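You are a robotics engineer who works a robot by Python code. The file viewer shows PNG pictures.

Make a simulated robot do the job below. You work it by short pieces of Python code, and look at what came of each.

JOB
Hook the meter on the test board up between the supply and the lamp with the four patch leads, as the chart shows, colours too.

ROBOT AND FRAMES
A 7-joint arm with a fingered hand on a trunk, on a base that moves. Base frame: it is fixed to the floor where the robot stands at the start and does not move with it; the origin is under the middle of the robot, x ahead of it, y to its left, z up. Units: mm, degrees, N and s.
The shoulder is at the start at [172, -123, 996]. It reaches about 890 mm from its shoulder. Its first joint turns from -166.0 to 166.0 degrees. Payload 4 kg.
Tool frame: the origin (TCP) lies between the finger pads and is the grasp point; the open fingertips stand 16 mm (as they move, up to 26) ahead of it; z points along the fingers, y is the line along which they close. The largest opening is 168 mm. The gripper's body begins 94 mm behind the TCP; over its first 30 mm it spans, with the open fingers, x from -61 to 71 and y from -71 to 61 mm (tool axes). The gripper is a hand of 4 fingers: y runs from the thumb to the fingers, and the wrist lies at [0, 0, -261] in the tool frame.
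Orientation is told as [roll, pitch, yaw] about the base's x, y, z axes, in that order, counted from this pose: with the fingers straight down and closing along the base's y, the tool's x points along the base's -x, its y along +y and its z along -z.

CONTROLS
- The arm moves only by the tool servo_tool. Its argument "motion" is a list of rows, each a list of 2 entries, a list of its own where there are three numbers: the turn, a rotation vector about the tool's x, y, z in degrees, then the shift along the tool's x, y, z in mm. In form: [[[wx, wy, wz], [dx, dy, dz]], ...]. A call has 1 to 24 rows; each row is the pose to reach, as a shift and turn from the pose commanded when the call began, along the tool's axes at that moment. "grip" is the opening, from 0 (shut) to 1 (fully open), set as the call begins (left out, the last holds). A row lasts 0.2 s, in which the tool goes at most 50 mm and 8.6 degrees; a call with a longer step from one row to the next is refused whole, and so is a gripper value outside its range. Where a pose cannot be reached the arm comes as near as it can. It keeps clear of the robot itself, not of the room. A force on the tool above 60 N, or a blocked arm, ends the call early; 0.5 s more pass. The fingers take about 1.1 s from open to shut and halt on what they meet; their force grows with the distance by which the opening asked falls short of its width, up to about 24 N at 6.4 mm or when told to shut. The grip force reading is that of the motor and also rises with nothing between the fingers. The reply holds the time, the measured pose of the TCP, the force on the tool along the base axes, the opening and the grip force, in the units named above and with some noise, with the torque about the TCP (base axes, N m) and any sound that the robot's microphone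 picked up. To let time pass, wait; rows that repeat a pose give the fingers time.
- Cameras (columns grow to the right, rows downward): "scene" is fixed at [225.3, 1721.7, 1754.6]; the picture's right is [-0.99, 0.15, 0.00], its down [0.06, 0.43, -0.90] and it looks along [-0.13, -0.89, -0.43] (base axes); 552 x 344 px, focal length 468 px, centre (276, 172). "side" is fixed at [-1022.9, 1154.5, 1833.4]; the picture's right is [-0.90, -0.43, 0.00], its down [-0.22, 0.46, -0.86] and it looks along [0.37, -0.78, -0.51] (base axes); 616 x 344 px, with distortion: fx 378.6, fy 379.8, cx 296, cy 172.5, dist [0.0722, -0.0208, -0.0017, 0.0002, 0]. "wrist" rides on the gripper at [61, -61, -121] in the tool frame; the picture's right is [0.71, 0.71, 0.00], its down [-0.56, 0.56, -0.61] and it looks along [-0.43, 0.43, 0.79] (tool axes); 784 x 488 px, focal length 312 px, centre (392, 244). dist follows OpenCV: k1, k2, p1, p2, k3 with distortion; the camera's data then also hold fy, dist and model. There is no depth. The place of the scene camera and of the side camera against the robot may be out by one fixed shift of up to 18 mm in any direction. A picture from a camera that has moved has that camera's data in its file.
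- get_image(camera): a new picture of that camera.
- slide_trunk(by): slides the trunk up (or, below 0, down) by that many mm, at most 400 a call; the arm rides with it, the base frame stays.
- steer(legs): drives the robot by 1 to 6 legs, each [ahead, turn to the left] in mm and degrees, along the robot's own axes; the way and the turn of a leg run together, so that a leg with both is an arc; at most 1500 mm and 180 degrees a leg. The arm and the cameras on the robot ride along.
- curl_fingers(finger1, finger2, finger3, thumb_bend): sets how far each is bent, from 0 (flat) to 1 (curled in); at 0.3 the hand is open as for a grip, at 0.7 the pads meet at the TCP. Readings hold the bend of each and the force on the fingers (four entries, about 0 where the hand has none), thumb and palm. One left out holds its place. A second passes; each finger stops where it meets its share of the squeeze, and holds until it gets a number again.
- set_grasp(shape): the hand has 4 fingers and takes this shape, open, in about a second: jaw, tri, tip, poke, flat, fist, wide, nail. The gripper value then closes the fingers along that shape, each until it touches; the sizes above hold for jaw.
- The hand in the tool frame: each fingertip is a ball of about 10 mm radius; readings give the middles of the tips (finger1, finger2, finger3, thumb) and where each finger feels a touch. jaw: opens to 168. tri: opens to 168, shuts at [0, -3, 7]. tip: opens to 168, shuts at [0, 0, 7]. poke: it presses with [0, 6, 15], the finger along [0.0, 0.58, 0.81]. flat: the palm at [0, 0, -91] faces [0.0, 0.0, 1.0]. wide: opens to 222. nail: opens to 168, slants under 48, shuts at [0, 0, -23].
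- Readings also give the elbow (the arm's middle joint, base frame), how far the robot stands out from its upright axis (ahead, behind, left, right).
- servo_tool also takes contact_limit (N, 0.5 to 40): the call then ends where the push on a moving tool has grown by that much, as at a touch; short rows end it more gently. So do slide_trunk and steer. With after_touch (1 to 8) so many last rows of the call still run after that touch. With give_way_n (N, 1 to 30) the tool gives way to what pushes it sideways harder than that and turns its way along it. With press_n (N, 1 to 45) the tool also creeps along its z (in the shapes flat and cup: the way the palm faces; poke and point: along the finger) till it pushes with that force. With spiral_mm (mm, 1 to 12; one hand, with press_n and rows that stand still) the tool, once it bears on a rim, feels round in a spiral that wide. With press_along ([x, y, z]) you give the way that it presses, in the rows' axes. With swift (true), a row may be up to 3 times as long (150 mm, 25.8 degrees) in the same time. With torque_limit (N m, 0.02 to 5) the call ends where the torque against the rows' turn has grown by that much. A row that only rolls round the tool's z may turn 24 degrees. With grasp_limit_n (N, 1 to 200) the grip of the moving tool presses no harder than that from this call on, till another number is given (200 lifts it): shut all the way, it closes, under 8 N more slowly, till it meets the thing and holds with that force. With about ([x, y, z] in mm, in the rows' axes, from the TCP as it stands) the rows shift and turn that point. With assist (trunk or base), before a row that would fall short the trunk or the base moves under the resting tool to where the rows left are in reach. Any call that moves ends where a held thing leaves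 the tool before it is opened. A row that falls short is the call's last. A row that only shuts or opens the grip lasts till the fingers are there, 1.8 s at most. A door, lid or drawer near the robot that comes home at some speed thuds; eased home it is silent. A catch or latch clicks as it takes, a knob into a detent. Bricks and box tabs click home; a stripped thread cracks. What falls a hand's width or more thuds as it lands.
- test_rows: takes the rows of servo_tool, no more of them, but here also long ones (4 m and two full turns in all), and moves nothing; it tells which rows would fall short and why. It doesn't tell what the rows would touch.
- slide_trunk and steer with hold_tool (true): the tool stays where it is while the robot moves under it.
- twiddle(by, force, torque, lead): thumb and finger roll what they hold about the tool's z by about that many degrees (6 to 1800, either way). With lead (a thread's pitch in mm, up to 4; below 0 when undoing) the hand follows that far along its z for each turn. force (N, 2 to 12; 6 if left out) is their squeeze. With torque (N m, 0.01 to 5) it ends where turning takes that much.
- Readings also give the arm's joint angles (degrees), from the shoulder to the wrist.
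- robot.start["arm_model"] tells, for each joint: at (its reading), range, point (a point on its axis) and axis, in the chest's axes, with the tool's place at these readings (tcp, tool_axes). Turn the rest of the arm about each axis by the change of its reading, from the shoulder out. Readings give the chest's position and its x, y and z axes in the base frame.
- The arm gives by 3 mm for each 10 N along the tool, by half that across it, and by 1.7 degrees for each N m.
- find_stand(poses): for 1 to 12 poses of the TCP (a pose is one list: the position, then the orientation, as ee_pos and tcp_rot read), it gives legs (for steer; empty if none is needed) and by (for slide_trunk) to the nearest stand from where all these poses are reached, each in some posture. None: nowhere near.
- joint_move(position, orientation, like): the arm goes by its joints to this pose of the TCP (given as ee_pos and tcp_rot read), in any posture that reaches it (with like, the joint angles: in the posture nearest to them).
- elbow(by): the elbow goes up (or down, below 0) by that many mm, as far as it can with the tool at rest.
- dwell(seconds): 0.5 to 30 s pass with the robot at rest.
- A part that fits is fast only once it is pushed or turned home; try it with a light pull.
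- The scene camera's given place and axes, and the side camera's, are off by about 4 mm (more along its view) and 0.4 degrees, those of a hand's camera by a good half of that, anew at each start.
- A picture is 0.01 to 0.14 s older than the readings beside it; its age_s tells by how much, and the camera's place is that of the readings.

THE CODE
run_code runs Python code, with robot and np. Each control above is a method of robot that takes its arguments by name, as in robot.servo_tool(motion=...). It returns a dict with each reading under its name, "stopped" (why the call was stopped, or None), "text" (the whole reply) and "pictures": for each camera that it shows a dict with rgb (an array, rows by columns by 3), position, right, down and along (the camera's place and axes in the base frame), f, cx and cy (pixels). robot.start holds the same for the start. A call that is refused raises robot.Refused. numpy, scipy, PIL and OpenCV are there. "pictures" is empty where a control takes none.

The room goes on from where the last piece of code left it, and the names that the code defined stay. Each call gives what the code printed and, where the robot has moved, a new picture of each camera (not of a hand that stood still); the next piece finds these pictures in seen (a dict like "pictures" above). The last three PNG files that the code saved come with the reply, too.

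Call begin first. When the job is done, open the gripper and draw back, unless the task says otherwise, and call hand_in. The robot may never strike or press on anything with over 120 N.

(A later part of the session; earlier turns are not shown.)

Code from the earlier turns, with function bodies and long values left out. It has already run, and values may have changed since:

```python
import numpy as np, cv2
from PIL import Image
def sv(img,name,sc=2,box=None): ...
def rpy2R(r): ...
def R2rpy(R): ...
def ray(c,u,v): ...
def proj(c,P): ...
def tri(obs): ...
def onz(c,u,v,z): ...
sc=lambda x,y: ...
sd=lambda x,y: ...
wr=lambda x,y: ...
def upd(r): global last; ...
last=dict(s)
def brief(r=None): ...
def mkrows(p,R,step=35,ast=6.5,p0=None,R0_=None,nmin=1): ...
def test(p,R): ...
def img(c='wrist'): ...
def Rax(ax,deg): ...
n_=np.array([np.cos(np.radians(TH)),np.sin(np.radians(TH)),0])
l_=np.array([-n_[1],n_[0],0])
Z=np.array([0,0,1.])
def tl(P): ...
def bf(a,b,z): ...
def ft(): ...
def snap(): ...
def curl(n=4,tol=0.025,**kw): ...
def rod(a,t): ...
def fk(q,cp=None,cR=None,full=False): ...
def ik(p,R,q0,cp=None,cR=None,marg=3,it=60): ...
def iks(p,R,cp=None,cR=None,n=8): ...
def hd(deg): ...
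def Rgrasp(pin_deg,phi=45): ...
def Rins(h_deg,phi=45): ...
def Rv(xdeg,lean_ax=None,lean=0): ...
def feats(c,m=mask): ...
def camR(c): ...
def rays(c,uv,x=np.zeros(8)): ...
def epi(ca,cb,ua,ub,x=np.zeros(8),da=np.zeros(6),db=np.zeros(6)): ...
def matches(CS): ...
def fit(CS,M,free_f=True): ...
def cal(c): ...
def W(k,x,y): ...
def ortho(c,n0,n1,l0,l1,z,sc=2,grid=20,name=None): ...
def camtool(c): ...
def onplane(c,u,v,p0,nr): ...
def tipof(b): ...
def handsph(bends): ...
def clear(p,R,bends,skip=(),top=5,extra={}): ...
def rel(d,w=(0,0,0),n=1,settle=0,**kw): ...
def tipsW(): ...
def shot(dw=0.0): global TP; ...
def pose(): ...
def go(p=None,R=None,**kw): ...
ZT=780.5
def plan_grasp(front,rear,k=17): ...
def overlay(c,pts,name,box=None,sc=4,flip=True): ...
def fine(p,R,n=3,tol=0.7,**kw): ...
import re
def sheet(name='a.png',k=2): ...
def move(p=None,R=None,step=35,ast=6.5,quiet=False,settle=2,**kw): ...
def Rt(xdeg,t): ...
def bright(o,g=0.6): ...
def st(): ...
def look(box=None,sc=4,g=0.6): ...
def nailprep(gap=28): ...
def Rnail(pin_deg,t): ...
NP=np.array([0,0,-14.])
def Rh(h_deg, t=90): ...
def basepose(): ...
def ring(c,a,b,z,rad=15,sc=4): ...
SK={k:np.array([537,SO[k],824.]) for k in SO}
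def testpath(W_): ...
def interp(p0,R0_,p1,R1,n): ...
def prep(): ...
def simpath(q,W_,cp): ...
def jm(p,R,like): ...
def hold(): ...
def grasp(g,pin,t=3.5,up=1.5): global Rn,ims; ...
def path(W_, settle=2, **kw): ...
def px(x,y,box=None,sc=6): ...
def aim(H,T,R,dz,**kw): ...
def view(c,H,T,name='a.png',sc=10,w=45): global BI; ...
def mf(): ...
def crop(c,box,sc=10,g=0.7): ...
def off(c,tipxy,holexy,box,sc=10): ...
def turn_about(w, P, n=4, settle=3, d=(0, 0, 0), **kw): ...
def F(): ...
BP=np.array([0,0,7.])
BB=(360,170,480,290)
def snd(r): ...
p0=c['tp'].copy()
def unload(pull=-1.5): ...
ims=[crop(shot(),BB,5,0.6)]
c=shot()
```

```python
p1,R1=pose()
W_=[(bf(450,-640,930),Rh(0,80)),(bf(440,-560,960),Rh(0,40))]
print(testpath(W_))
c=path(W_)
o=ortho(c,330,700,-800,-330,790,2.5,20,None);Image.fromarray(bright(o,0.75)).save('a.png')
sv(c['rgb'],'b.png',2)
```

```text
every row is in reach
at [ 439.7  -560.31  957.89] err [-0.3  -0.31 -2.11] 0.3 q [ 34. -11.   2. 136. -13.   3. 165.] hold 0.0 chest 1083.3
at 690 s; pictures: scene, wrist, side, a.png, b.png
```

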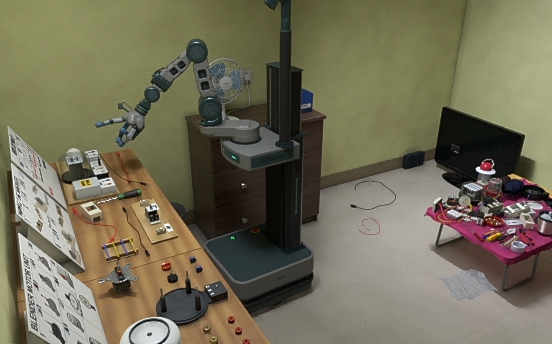

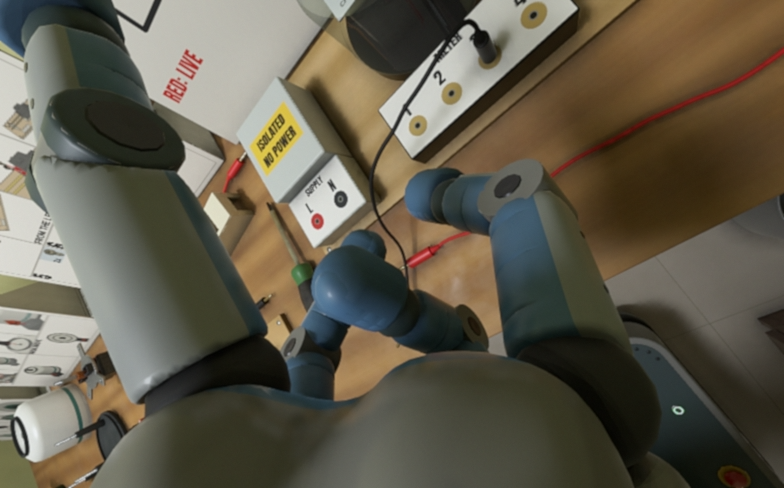

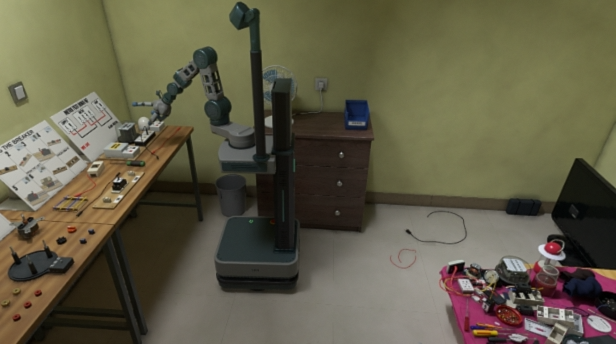

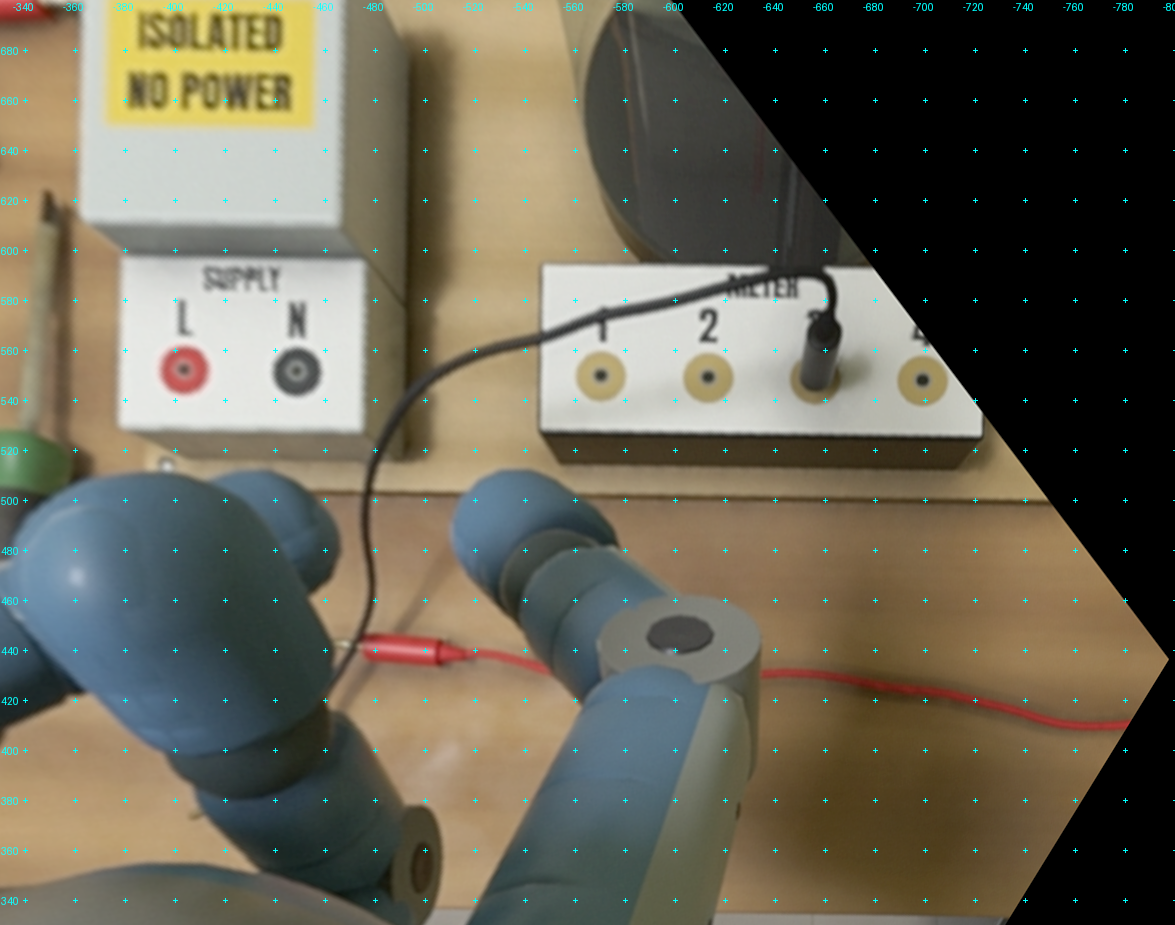

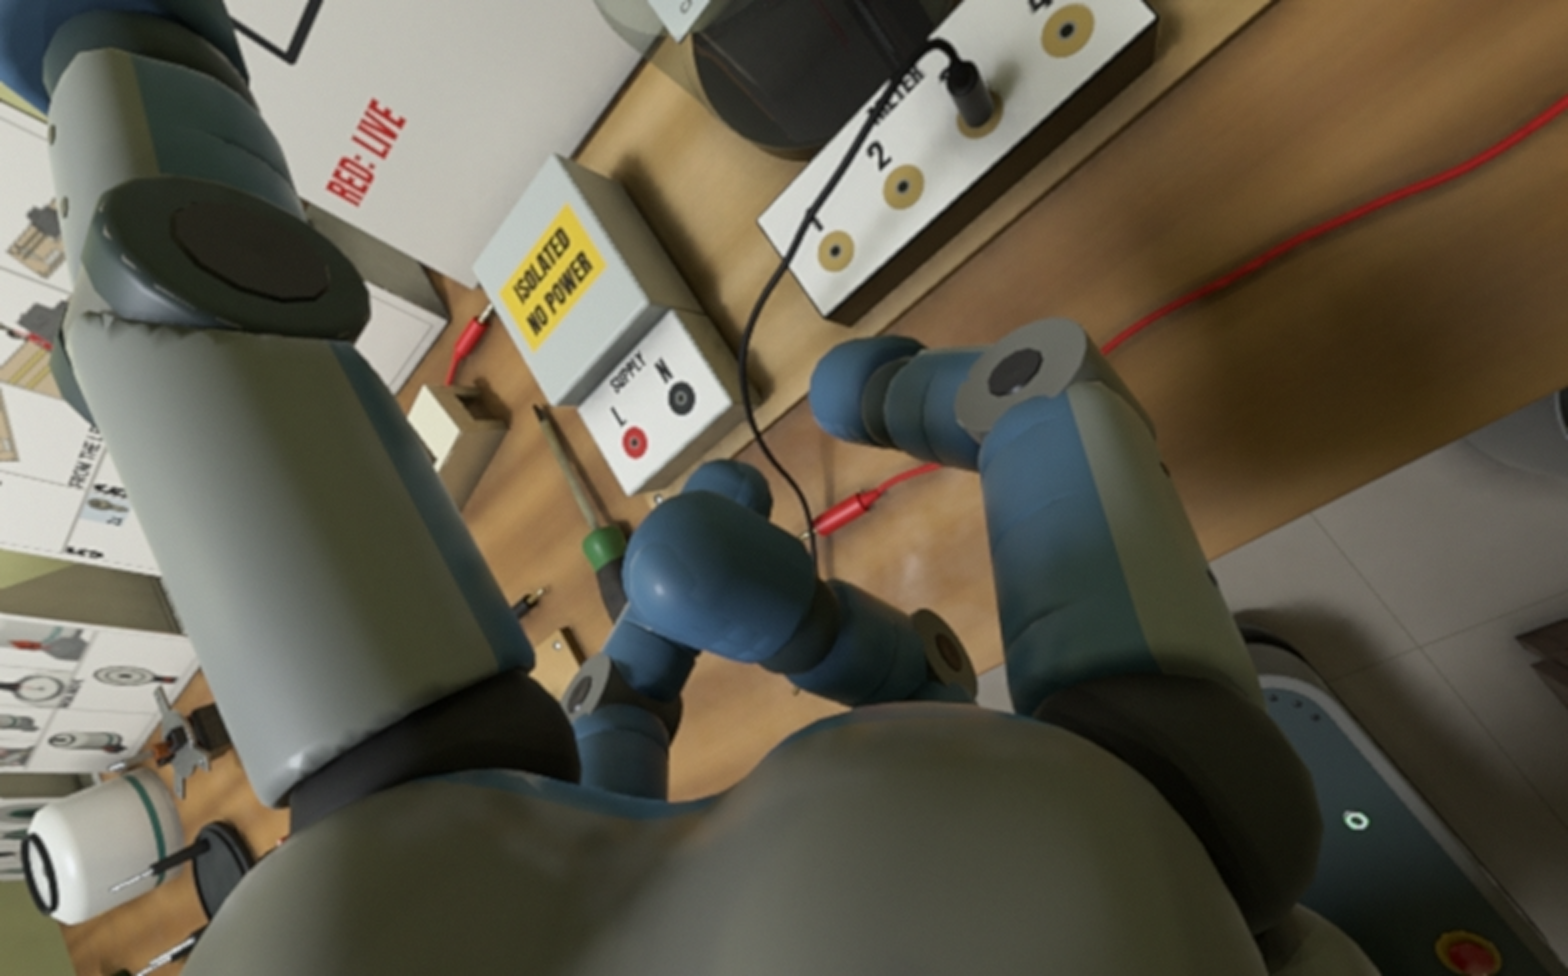

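```python
print([ (j['range']) for j in robot.start['arm_model']['joints']] if 'joints' in robot.start['arm_model'] else robot.start['arm_model'])
print(basepose())
```

```text
{'at': [47.65, -9.74, -12.44, 102.45, -63.53, 90.0, -64.38], 'range': [[-164.0, 164.0], [-135.0, 135.0], [-84.0, 118.0], [2.0, 147.0], [-84.0, 84.0], [-115.0, 115.0], [-172.0, 172.0]], 'point': [[60.0, 0.0, -159.7], [171.8, -122.7, -79.7], [171.8, -122.7, 0.1], [154.9, -109.5, 263.9], [321.8, -239.5, 299.9], [389.4, -207.1, 299.9], [389.4, -207.1, 229.9]], 'axis': [[0.0, 0.0, -1.0], [0.0, 0.0, -1.0], [0.6145, 0.7889, 0.0], [0.6145, 0.7889, 0.0], [-0.0001, 0.0, -1.0], [-0.4324, 0.9017, 0.0001], [0.0, 0.0, -1.0]], 'slides': [False, False, False, False, False, False, False], 'tcp': [389.3, -207.1, 39.1], 'tool_axes': [[-1.0, 0.0, 0.0], [0.0, 1.0, 0.0], [0.0, 0.0, -1.0]]}
[-183.74 -401.63    2.1 ]
at 690 s; pictures: none, as the robot has not moved
```

```python
def show(p,R,n=14,k=3):
    s=iks(p,R,n=n)
    for sg in (1,-1):
        L=[(round(m),q.round().astype(int).tolist()) for m,q in s if q[6]*sg>0][:k]
        print('   ',L)
print('grasp');show(bf(400,-440,ZT)-Rnail(125,3.5)@NP,Rnail(125,3.5))
for k,hs in [('SN',(0,-20,20)),('SL',(-30,)),('M1',(-30,)),('M2',(-30,)),('M4',(30,)),('LL',(-30,0)),('LN',(0,30))]:
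    for h in hs:
        print(k,h);P=SK[k];P=bf(*P[:2],860) if abs(P[0]-535)<10 else np.r_[P[:2],860]
        show(P,Rh(h,91),k=2)
```

```text
grasp
    []
    [(53, [55, -67, 48, 94, 4, 36, -113]), (51, [53, -65, 47, 96, 4, 36, -113]), (46, [46, -57, 45, 101, 4, 33, -114])]
SN 0
    [(25, [58, -56, 77, 102, -59, -90, 121]), (9, [-56, 104, 86, 76, -75, -42, 113])]
    [(19, [76, -99, 82, 84, 65, -62, -118]), (18, [76, -99, 82, 84, 66, -62, -118])]
SN -20
    [(24, [-53, 87, 79, 93, -60, -77, 121]), (7, [4, 5, 74, 118, -46, -108, 135])]
    [(5, [66, -101, 88, 73, 79, -31, -112]), (4, [64, -99, 88, 75, 80, -31, -110])]
SN 20
    [(19, [80, -67, 83, 79, -65, -56, 120]), (19, [79, -67, 83, 80, -65, -56, 120])]
    [(9, [45, -48, 81, 103, 74, -106, -107]), (9, [45, -48, 81, 103, 74, -106, -107])]
SL -30
    [(7, [-32, 47, 81, 102, -75, -108, 105])]
    [(21, [-70, 71, 84, 77, 63, -54, -123]), (16, [-64, 64, 84, 80, 68, -55, -117])]
M1 -30
    [(23, [-33, 73, 79, 96, -61, -81, 120]), (10, [10, 10, 75, 113, -52, -105, 129])]
    [(32, [-41, 62, 78, 91, 52, -75, -129]), (25, [-39, 58, 79, 92, 59, -74, -122])]
M2 -30
    [(28, [-33, 77, 79, 92, -56, -75, 125]), (25, [-32, 76, 79, 92, -59, -76, 122])]
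    [(26, [-29, 52, 78, 94, 58, -78, -123]), (25, [-29, 51, 79, 94, 59, -78, -122])]
M4 30
    []
    []
LL -30
    [(28, [-6, 66, 83, 75, -56, -56, 130]), (27, [39, 4, 79, 93, -57, -77, 124])]
    [(29, [66, -54, 81, 83, 55, -65, -128]), (27, [62, -50, 81, 85, 57, -67, -126])]
LL 0
    [(18, [72, -24, 89, 62, -66, -38, 127]), (18, [72, -24, 89, 62, -66, -38, 126])]
    []
LN 0
    [(19, [68, -15, 93, 51, -65, -32, 132]), (18, [67, -13, 93, 52, -66, -31, 132])]
    []
LN 30
    []
    []
at 690 s; pictures: none, as the robot has not moved
```

```python
def jcheck(q1,bends=(0.75,1,0.75,0),q0=None,n=12,extra={}):
    q0=np.array(last['joint angles'] if q0 is None else q0,float);out=[]
    for f in np.linspace(0,1,n+1):
        p,R=fk(q0+(np.array(q1)-q0)*f);out.append((clear(p,R,bends,top=1,extra=extra)[0],round(f,2),tl(p).round().tolist()))
    return min(out)
Rn=Rnail(125,3.5);pt=bf(400,-440,960)
q,e=ik(pt,Rn,[55,-67,48,94,4,36,-113]);print(q.round(),e)
print(jcheck(q,extra={'cordb1':(525,545,-660,-560,780,890)}))
prep()
c=jm(pt,Rn,q)
c=go(bf(395,-435,ZT+70)-Rn@NP,Rn)
o=ortho(c,340,480,-520,-370,ZT+5.5,7,10,None);Image.fromarray(bright(o,0.75)).save('a.png')
```

```text
[  48.  -60.   22.   94.    7.   63. -117.] 2.001916909808128e-13
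((92.1, 'cordb1', 'f1tip'), np.float64(0.25), [443.0, -536.0, 947.0])
fingers gap 113.2 bend [0.73, 1.0, 0.73, 0.0] tips [[20.2, -0.1, -25.4], [0.3, -23.2, -52.4], [-20.6, 0.5, -26.9], [0.8, -125.5, -14.1]] gf 0.1 [0.0, 0.0, 0.0, 0.0, 0.0, 0.0]
jm [ 398.97 -440.71  960.94] [  46.  -57.   21.   96.    7.   62. -117.] None [-24.7, -438.7, 1083.7]
at [ 396.38 -436.67  835.36] err [ 0.89 -0.97 -1.17] 0.2 F [-0.3, -0.3, 0.1] q [  46.  -58.   34.  103.    4.   42. -114.]
at 708 s; pictures: scene, wrist, side, a.png
```

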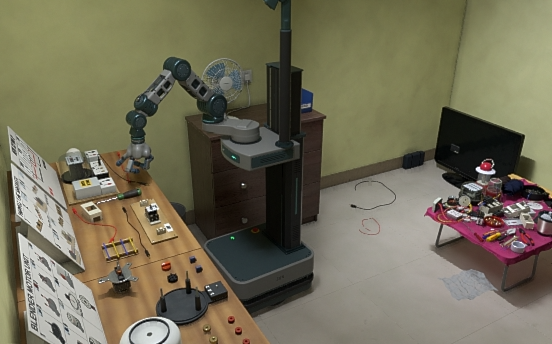

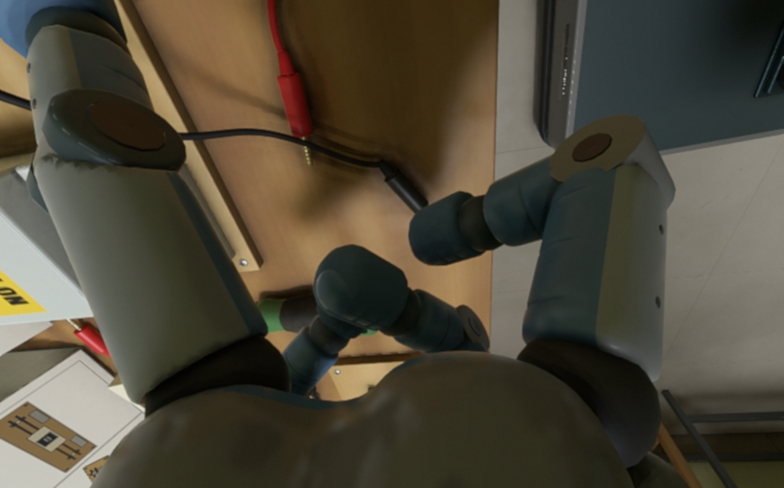

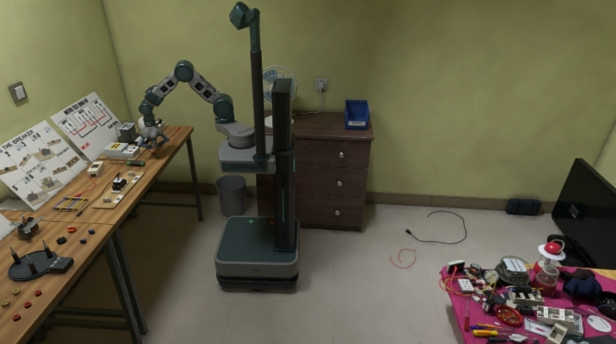

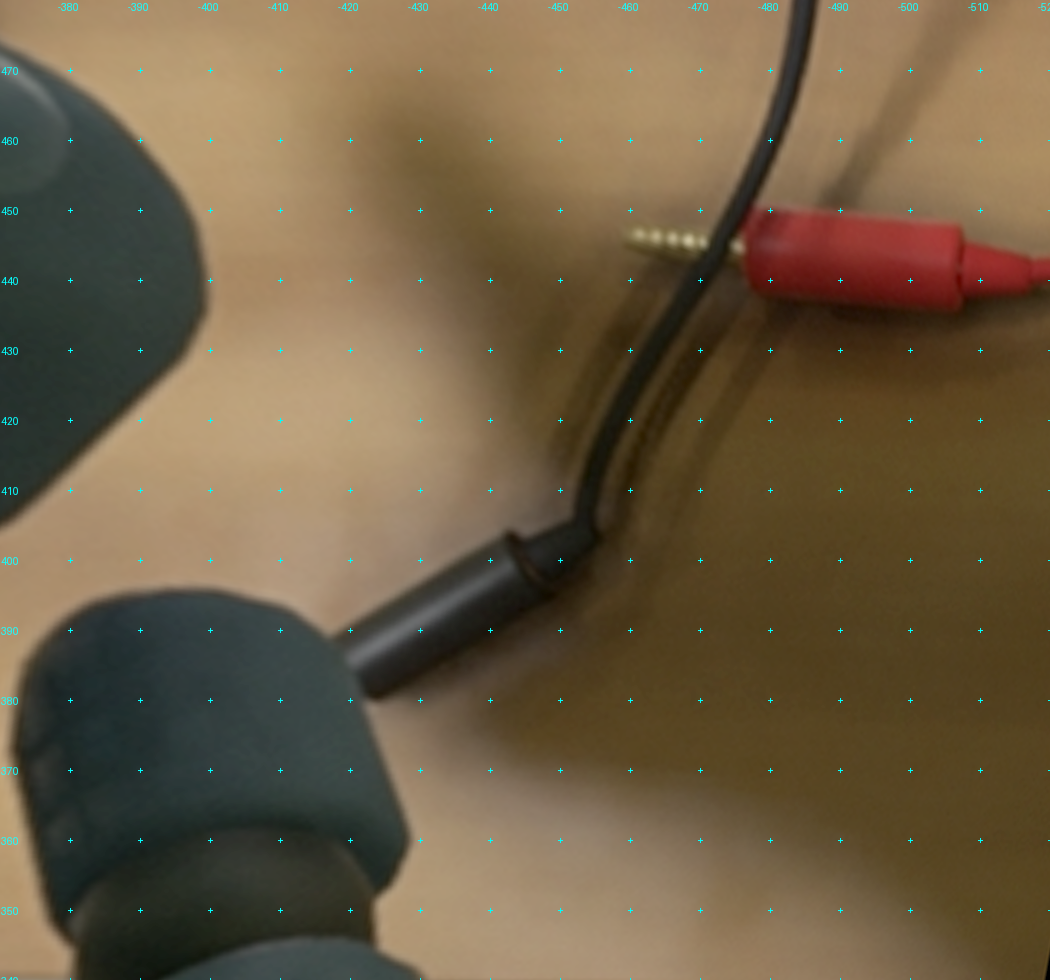

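```python
c=grasp((395,-437.4),120.5)
```

```text
at [ 394.08 -436.81  787.06] err [-1.36  1.33  0.53] F [-0.4, -0.2, 0.8] q [  47.  -59.   41.  102.    4.   36. -109.] 
  tips [[20.2, -0.1, -25.4], [0.3, -23.2, -52.4], [-20.6, 0.5, -26.9], [0.8, -125.5, -14.1]] ff [0.1, 0.0, 0.0, 0.1, 0.8] gf 0.9 F [0.2, -0.5, 0.6] None 
  touch [-, -, -, [-0.1, -126.0, -7.1]]
[[376.6, -446.4, 790.3], [404.6, -454.5, 818.7], [411.2, -424.9, 791.7], [457.7, -544.5, 786.9]]
  tips [[13.2, 0.0, -18.5], [0.3, -23.2, -52.4], [-11.9, -0.3, -19.0], [0.8, -125.5, -14.1]] ff [14.1, 0.1, 12.3, 0.0, 0.0] gf 13.2 F [-1.9, -0.7, 13.0] [-0.47, -0.33, 3.52] 
  touch [[6.8, 1.8, -14.8], -, [-5.9, 2.1, -15.2], -]
  tips [[13.2, 0.1, -15.5], [0.3, -23.2, -52.4], [-11.9, 1.0, -14.2], [0.8, -125.5, -14.1]] ff [7.8, 0.0, 8.2, 0.1, 0.0] gf 7.6 F [0.1, 0.2, 4.1] [-0.36, 0.52, 2.18] 
  touch [[6.4, -0.5, -13.0], -, [-5.0, 0.5, -13.4], -]
  tips [[9.5, 0.0, -16.7], [0.3, -23.2, -52.4], [-6.9, -0.6, -17.2], [0.8, -125.5, -14.1]] ff [0.1, 0.1, 0.1, 0.0, 0.1] gf 0.1 F [0.1, 0.3, 0.5] [-0.54, 0.03, 0.67] 
  touch 
hold 0.1 stopped in row 4: the held thing left the tool; the commanded pose is now the measured one
at 720 s; pictures: scene, wrist, side, a.png
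```

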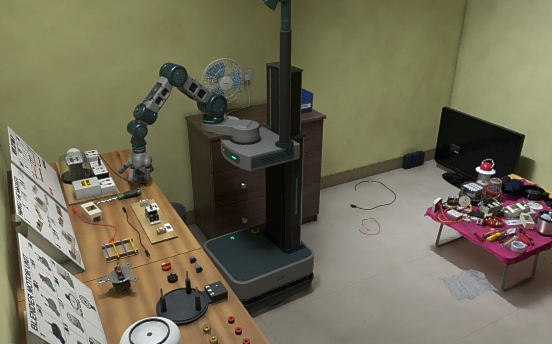

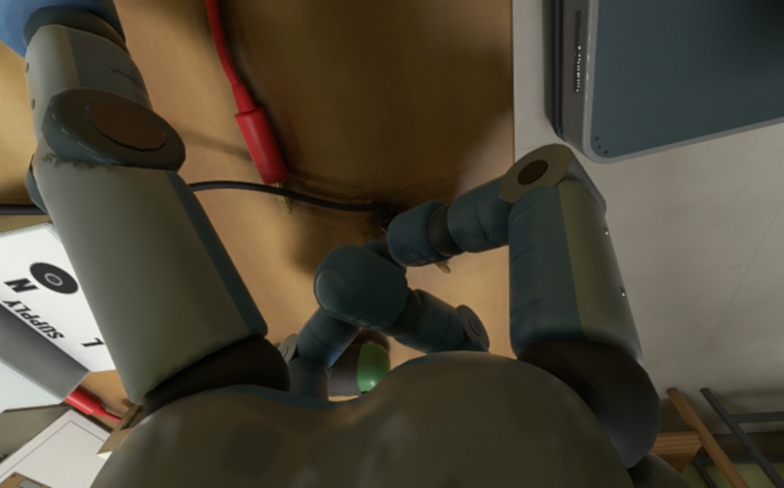

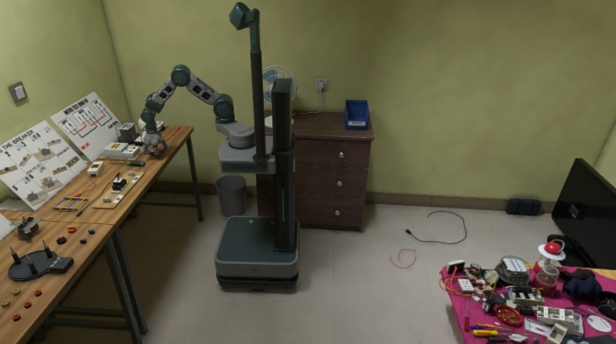

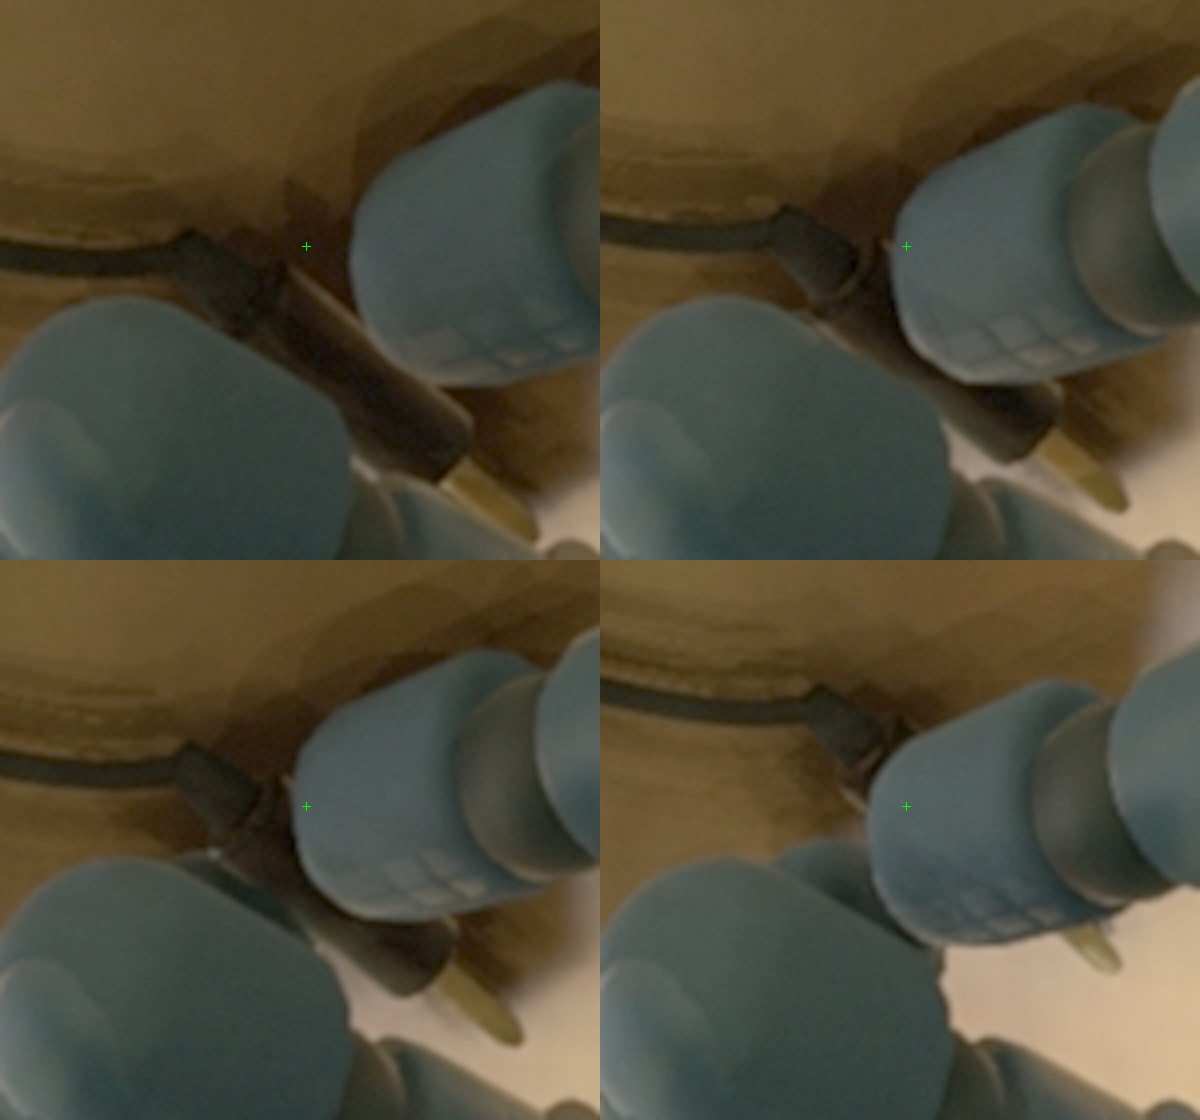

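```python
c=go(c['tp']+35*Z)
curl(finger1=0.6,finger3=0.6)
curl(finger1=0.635,finger3=0.635,tol=0.01)
Rn=Rnail(120.5,-4)
c=go(bf(400,-446,ZT+45)-Rn@BP,Rn)
o=ortho(c,360,440,-490,-400,ZT+5.5,11,10,None);Image.fromarray(bright(o,0.7)).save('a.png')
print(tipsW().round(1))
```

```text
at [ 397.09 -439.66  826.49] err [1.87 0.   0.92] 0.1 F [-0.7, 0.3, -0.2] q [  46.  -58.   36.  102.    4.   41. -110.] 
fingers gap 117.0 bend [0.6, 1.0, 0.6, 0.0] tips [[30.9, 0.0, 8.1], [0.3, -23.2, -52.4], [-30.4, -0.4, 6.9], [0.8, -125.5, -14.1]] gf 0.0 [0.0, 0.0, 0.1, 0.1, 0.1, 0.0]
fingers gap 115.4 bend [0.63, 1.0, 0.63, 0.0] tips [[24.1, 0.0, 6.9], [0.3, -23.2, -52.4], [-25.1, -0.4, 7.5], [0.8, -125.5, -14.1]] gf 0.0 [0.1, 0.0, 0.0, 0.0, 0.0, 0.1]
at [ 400.33 -445.76  831.83] err [ 0.08  0.66 -0.66] 0.3 F [-0.3, 0.7, -0.1] q [  47.  -52.   38.   97.   -6.   46. -110.] 
[[ 379.4 -457.6  824.9]
 [ 413.7 -469.2  882.4]
 [ 421.9 -432.8  824.4]
 [ 463.9 -554.8  836.8]]
at 725 s; pictures: scene, wrist, side, a.png
```

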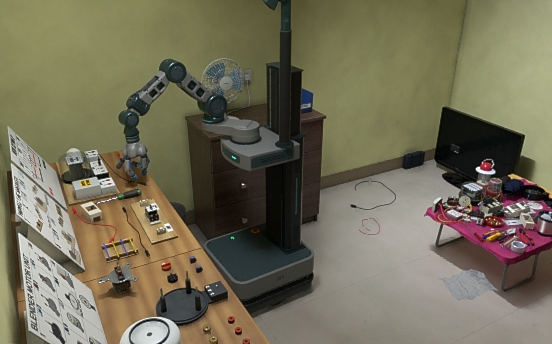

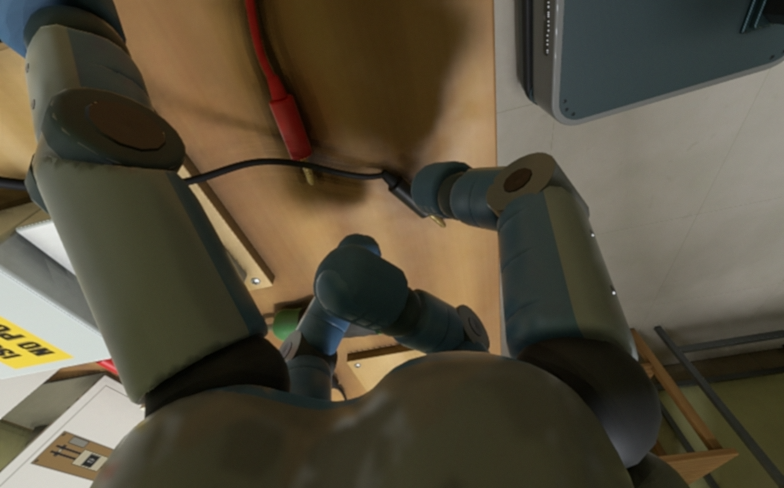

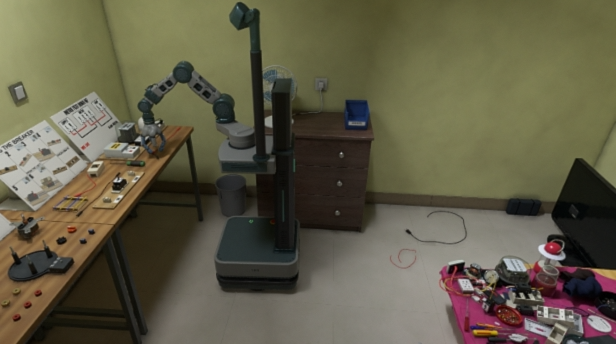

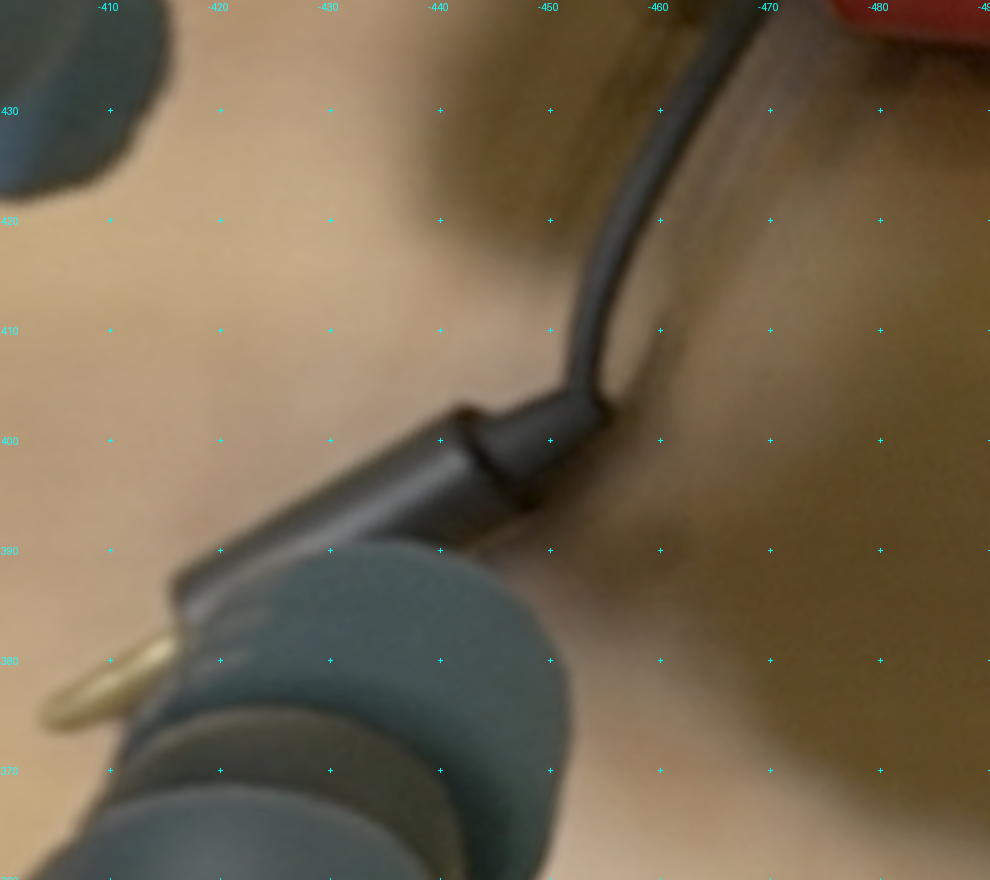

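```python
BG=(340,150,490,300)
def lk(box=None,sc=4,g=0.6):
    c=shot();st();ims.append(crop(c,box or BG,sc,g));return c
def grasp2(g,pin,t=-4,b=0.725):
    global ims,Rn
    Rn=Rnail(pin,t)
    c=go(bf(g[0],g[1],ZT+35)-Rn@BP,Rn,quiet=True)
    c=fine(bf(g[0],g[1],ZT+14)-Rn@BP,Rn,tol=0.9)
    ims=[]
    r=rel(-12*Z,n=16,contact_limit=2);c=lk();print(r['stopped']);tw=tipsW();print(tw.round(1).tolist(),'mid',((tw[0]+tw[2])/2).round(1))
    upd(robot.curl_fingers(finger1=b,finger3=b));upd(robot.dwell(seconds=0.5));c=lk()
    r=rel(6*Z,n=2,settle=3);c=lk()
    r=rel(12*Z,n=3,settle=5);c=lk();print('hold',hold(),r['stopped'])
    sheet(k=2);return c
c=grasp2((401.3,-450.1),120.2)
```

```text
at [ 400.98 -452.    799.23] err [-0.56 -1.47 -2.25] F [-0.2, 0.7, 0.3] q [  47.  -51.   42.   97.   -5.   42. -111.] 
  tips [[24.1, 0.0, 6.9], [0.3, -23.2, -52.4], [-23.9, -0.4, 6.5], [0.8, -125.5, -14.1]] ff [0.1, 0.0, 0.3, 0.0, 0.1] gf 0.6 F [0.7, 0.0, -0.2] None 
  touch [-, -, [-25.3, -5.7, 17.6], -]
stopped in row 4: the force on the tool changed by as much as was asked; the commanded pose now lies on the row's line, as far along as the tool got
[[379.2, -464.2, 791.2], [413.5, -475.7, 848.7], [421.0, -440.6, 791.4], [462.7, -562.2, 803.7]] mid [ 400.1 -452.4  791.3]
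  tips [[10.0, 0.7, 7.8], [0.3, -23.2, -52.4], [-3.4, 0.3, 2.7], [0.8, -125.5, -14.1]] ff [3.5, 0.0, 2.7, 0.1, 0.1] gf 3.0 F [1.0, 0.7, 2.8] [-0.07, 0.12, 2.96] 
  touch [[6.4, -0.3, 15.0], -, [-1.9, 3.2, 11.7], -]
  tips [[5.3, 0.0, 7.4], [0.3, -23.2, -52.4], [-8.1, -0.4, 5.0], [0.8, -125.5, -14.1]] ff [0.1, 0.0, 0.0, 0.1, 0.0] gf 0.1 F [0.9, 0.8, 0.5] [-0.05, 0.31, -0.11] 
  touch 
  tips [[5.3, 0.0, 7.4], [0.3, -23.2, -52.4], [-8.1, -0.4, 5.0], [0.8, -125.5, -14.1]] ff [0.0, 0.0, 0.1, 0.0, 0.1] gf 0.0 F [0.4, -0.9, 0.2] [-0.13, 0.01, -0.22] 
  touch 
hold 0.0 None
at 735 s; pictures: scene, wrist, side, a.png
```

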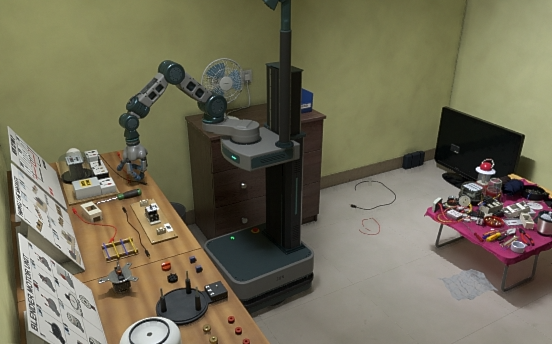

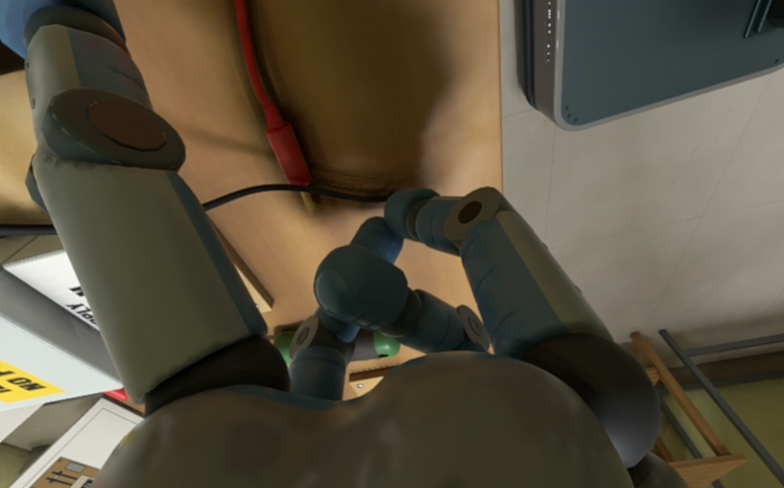

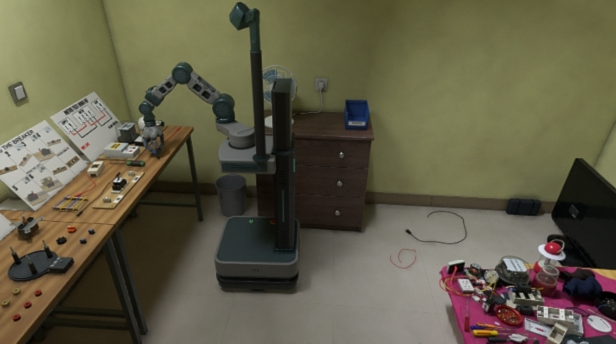

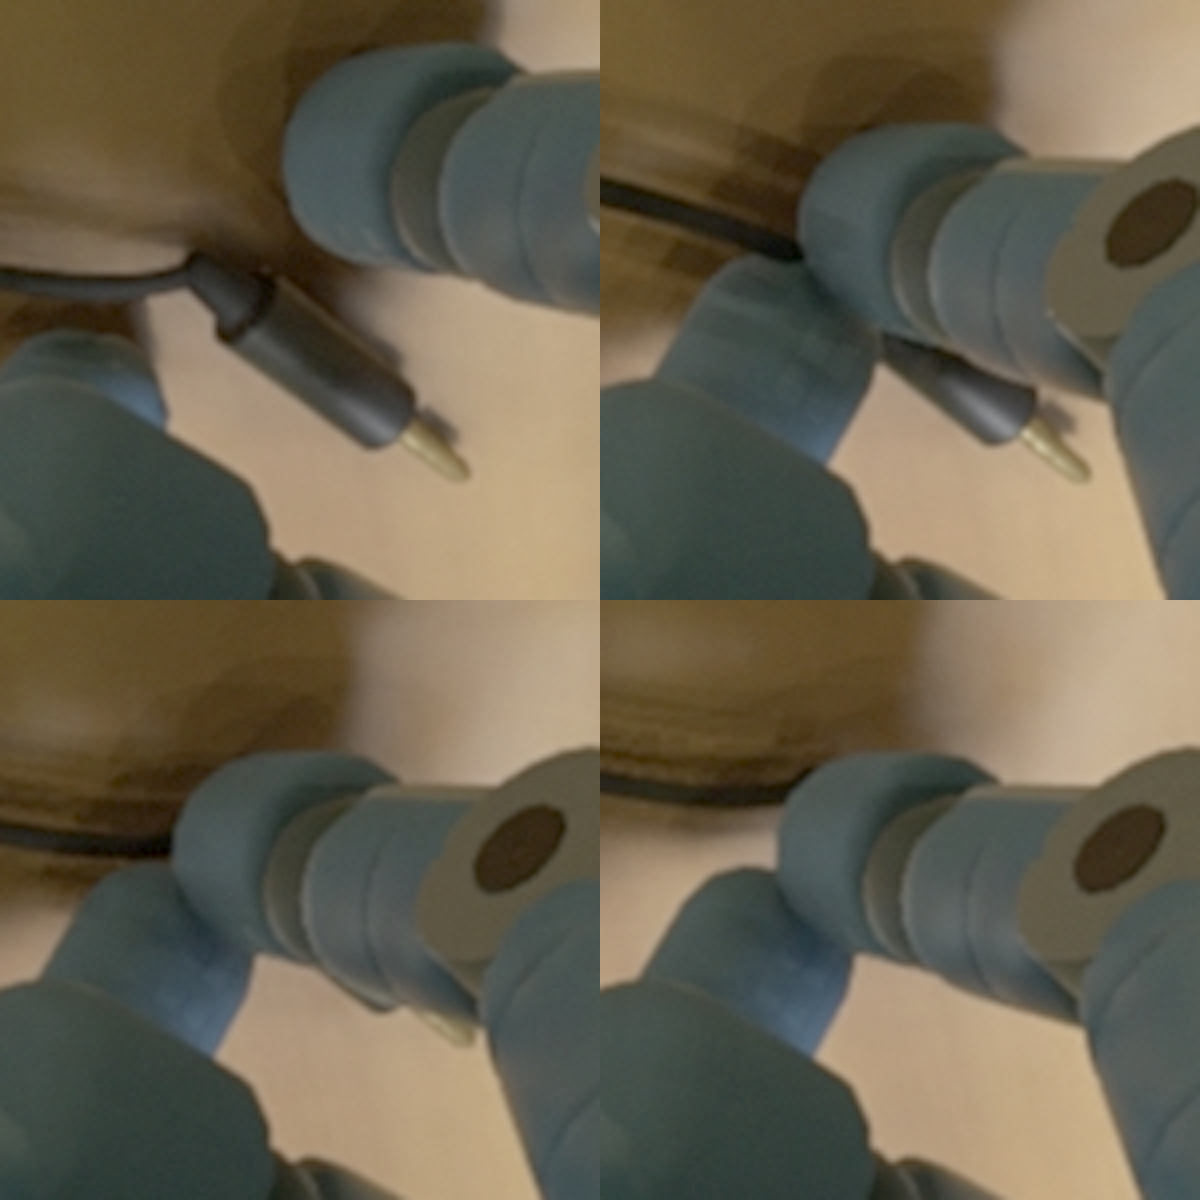

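```python
def touches():
    t=re.search(r'touch: (.*)',last['text'])
    if not t or not t.group(1).strip():return [None]*4
    return eval(re.sub(r'-(?=[,\]])','None',t.group(1)))
def dd():
    T_=touches();t=last['fingertips']
    return [None if T_[i] is None else round(T_[i][2]-t[i][2],1) for i in (0,2)]
def log(tag=''):
    t=last['fingertips'];print(tag,'z',last['ee_pos'][2],'tips',t[0],t[2],'d',dd(),'ff',last['finger forces'][0],last['finger forces'][2],last['finger forces'][4],'Fz',last['wrist_force'][2],last['stopped'] or '')
c=go(c['tp']+40*Z)
curl(finger1=0.55,finger3=0.55)
prep()
Rn=Rnail(120.5,3.5)
c=go(bf(395,-437,ZT+45)-Rn@NP,Rn)
o=ortho(c,360,440,-490,-400,ZT+5.5,11,10,None);Image.fromarray(bright(o,0.7)).save('a.png')
print(last['trunk travel left (down, up)'])
```

```text
at [ 399.28 -453.93  854.47] err [ 0.15 -1.85 -1.69] 0.1 F [0.4, 0.4, 0.0] q [  47.  -50.   34.   98.   -5.   50. -110.] 
fingers gap 118.7 bend [0.56, 1.0, 0.55, 0.0] tips [[39.8, -0.2, 7.5], [0.3, -23.2, -52.4], [-41.0, 0.3, 6.3], [0.8, -125.5, -14.1]] gf 0.0 [0.0, 0.0, 0.0, 0.1, 0.0, 0.0]
fingers gap 112.1 bend [0.73, 1.0, 0.73, 0.04] tips [[19.9, 0.7, -27.8], [0.4, -22.5, -52.1], [-21.5, 0.4, -26.8], [-0.1, -125.5, -14.1]] gf 0.0 [0.0, 0.0, 0.1, 0.0, 0.0, 0.0]
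at [ 396.   -436.9   811.96] err [0.56 0.84 0.44] 0.3 F [-0.4, -0.4, 0.0] q [  45.  -56.   37.  103.    4.   39. -109.] 
[-567.0, 23.0]
at 750 s; pictures: scene, wrist, side, a.png
```

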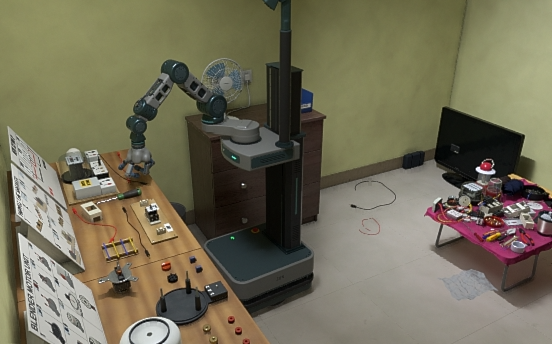

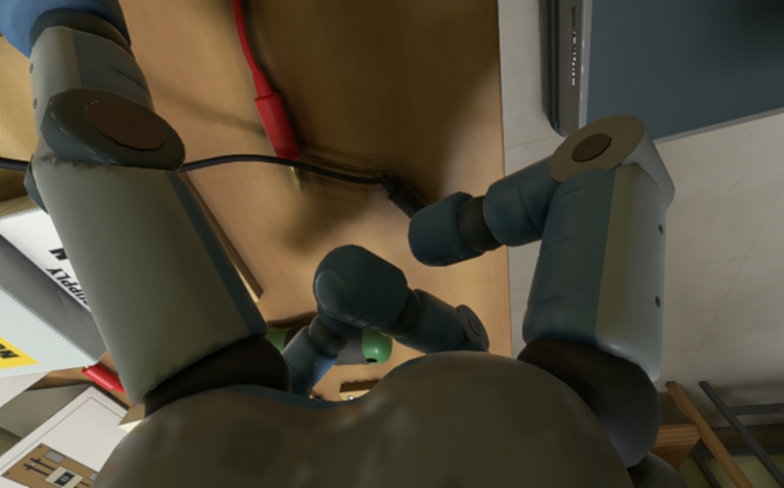

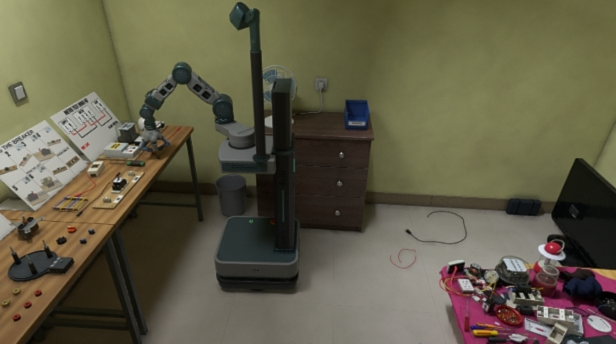

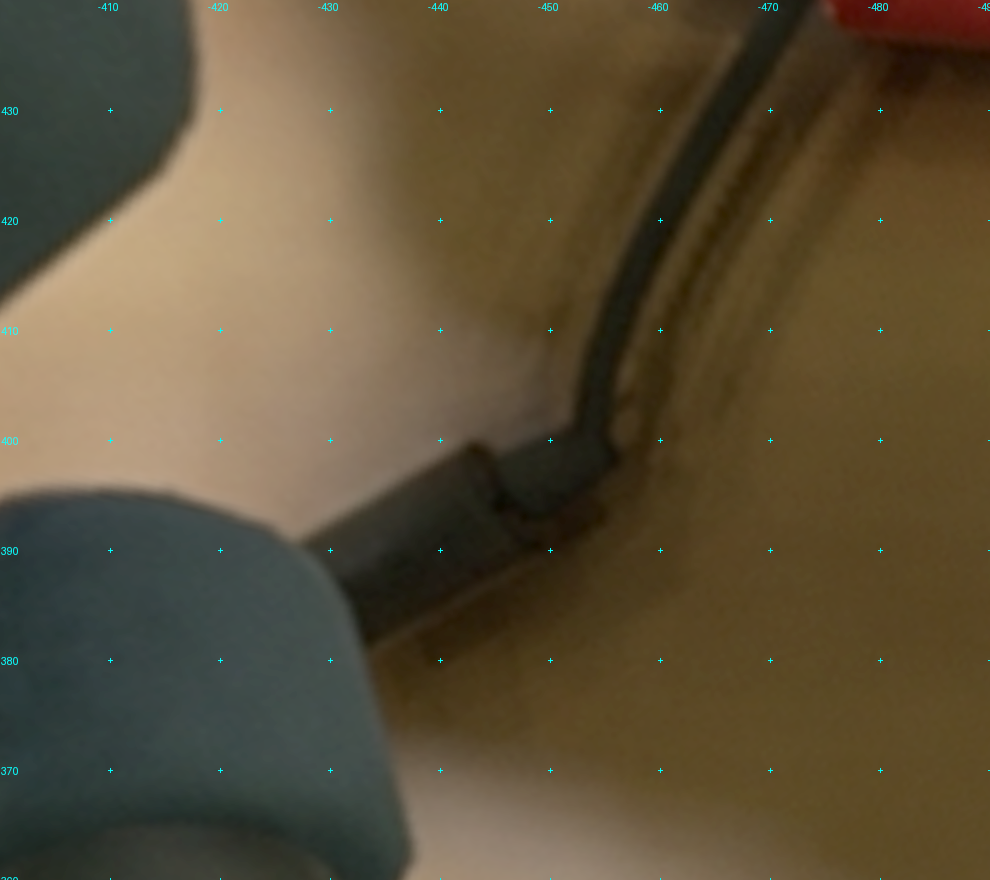

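```python
def trunk(by,**kw): return upd(robot.slide_trunk(by=float(by),**kw))
g=(390,-437.3);Rn=Rnail(120,3.5)
c=fine(bf(g[0],g[1],ZT+10)-Rn@NP,Rn,tol=0.9)
ims=[]
r=trunk(-16,contact_limit=2);log('down');c=lk();tw=tipsW();print(tw.round(1).tolist())
r=trunk(1.5);log('up')
upd(robot.curl_fingers(finger1=1.0,finger3=1.0));log('closed');c=lk()
for i in range(14):
    trunk(1.0);log(i)
    if hold()<1 or last['stopped']:break
c=lk();sheet(k=2)
```

```text
at [ 391.32 -438.03  775.66] err [ 0.89  0.01 -0.86] F [-0.5, -0.2, -0.5] q [  45.  -56.   42.  104.    4.   32. -108.] 
down z 764.9 tips [19.9, 0.7, -27.8] [-21.5, 0.4, -26.8] d [None, None] ff 0.0 0.1 0.0 Fz 1.1 the force on the tool changed by as much as was asked; the commanded pose is now the measured one
  tips [[19.9, 0.7, -27.8], [0.4, -22.5, -52.1], [-21.5, 0.4, -26.8], [-0.3, -128.2, -17.1]] ff [0.0, 0.1, 0.1, 0.0, 0.0] gf 0.0 F [-0.1, 0.0, 1.1] None 
  touch 
[[374.2, -446.7, 791.8], [401.7, -455.5, 817.7], [410.2, -426.3, 791.0], [456.5, -548.5, 790.1]]
up z 766.7 tips [19.9, 0.7, -27.8] [-21.5, 0.4, -26.8] d [None, None] ff 0.1 0.0 0.1 Fz 0.0 
closed z 771.8 tips [11.8, -0.2, -19.6] [-11.9, 0.1, -18.5] d [4.1, 3.7] ff 13.4 12.3 0.0 Fz 11.5 
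  tips [[11.8, -0.2, -19.6], [0.4, -22.5, -52.1], [-11.9, 0.1, -18.5], [-1.0, -126.2, -14.8]] ff [13.4, 0.1, 12.3, 0.0, 0.0] gf 12.0 F [-0.2, -0.6, 11.5] [-0.32, -0.22, 3.14] 
  touch [[6.2, 1.1, -15.5], -, [-6.4, 0.3, -14.8], -]
0 z 771.0 tips [12.2, 0.2, -18.4] [-11.5, -0.1, -18.0] d [3.6, 3.8] ff 13.3 11.6 0.1 Fz 9.8 
1 z 773.1 tips [12.2, 0.2, -18.4] [-11.5, -0.1, -18.0] d [3.7, 3.5] ff 11.1 11.1 0.0 Fz 8.6 
2 z 773.3 tips [12.2, 0.2, -18.4] [-11.5, -0.1, -18.0] d [3.6, 3.3] ff 10.8 10.0 0.0 Fz 7.1 
3 z 772.7 tips [12.2, -0.5, -17.6] [-11.6, 0.5, -17.4] d [3.0, 2.5] ff 9.8 9.0 0.0 Fz 7.1 
4 z 773.0 tips [12.2, -0.5, -17.6] [-11.6, 0.5, -17.4] d [2.4, 2.9] ff 8.7 8.3 0.0 Fz 5.6 
5 z 774.6 tips [11.6, 0.0, -16.1] [-12.1, -0.3, -16.5] d [3.4, 3.0] ff 9.1 8.6 0.0 Fz 6.9 
6 z 776.1 tips [12.1, 0.0, -15.3] [-11.9, -0.6, -14.8] d [2.9, 1.3] ff 8.2 7.8 0.1 Fz 5.3 
7 z 776.5 tips [12.1, 0.0, -15.3] [-11.9, -0.6, -14.8] d [3.1, 3.7] ff 8.0 7.2 0.0 Fz 4.8 
8 z 776.3 tips [12.1, 0.0, -15.3] [-11.9, -0.6, -14.8] d [4.5, 3.5] ff 6.1 5.7 0.0 Fz 1.8 
9 z 776.5 tips [12.1, 0.0, -15.3] [-11.9, -0.6, -14.8] d [4.6, 3.6] ff 5.7 5.2 0.0 Fz 1.2 
10 z 779.0 tips [12.8, -0.3, -12.5] [-11.5, 1.0, -13.3] d [3.4, 5.7] ff 7.2 7.5 0.0 Fz 5.8 
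11 z 781.7 tips [12.8, -0.3, -12.5] [-11.5, 1.0, -13.3] d [4.9, 5.0] ff 6.4 6.6 0.0 Fz 3.9 
12 z 781.8 tips [12.8, -0.3, -12.5] [-11.3, -0.4, -11.7] d [4.4, 3.3] ff 5.9 6.1 0.1 Fz 1.9 
13 z 781.9 tips [9.8, -0.3, -13.2] [-10.3, -0.1, -13.5] d [7.3, 7.6] ff 5.9 5.6 0.0 Fz 3.5 
  tips [[9.8, -0.3, -13.2], [0.4, -22.5, -52.1], [-10.3, -0.1, -13.5], [-1.0, -126.2, -14.8]] ff [5.9, 0.0, 5.6, 0.1, 0.0] gf 6.0 F [-0.4, -1.1, 3.5] None 
  touch [[5.6, -0.1, -5.9], -, [-5.6, 0.1, -5.9], -]
at 764 s; pictures: scene, wrist, side, a.png
```

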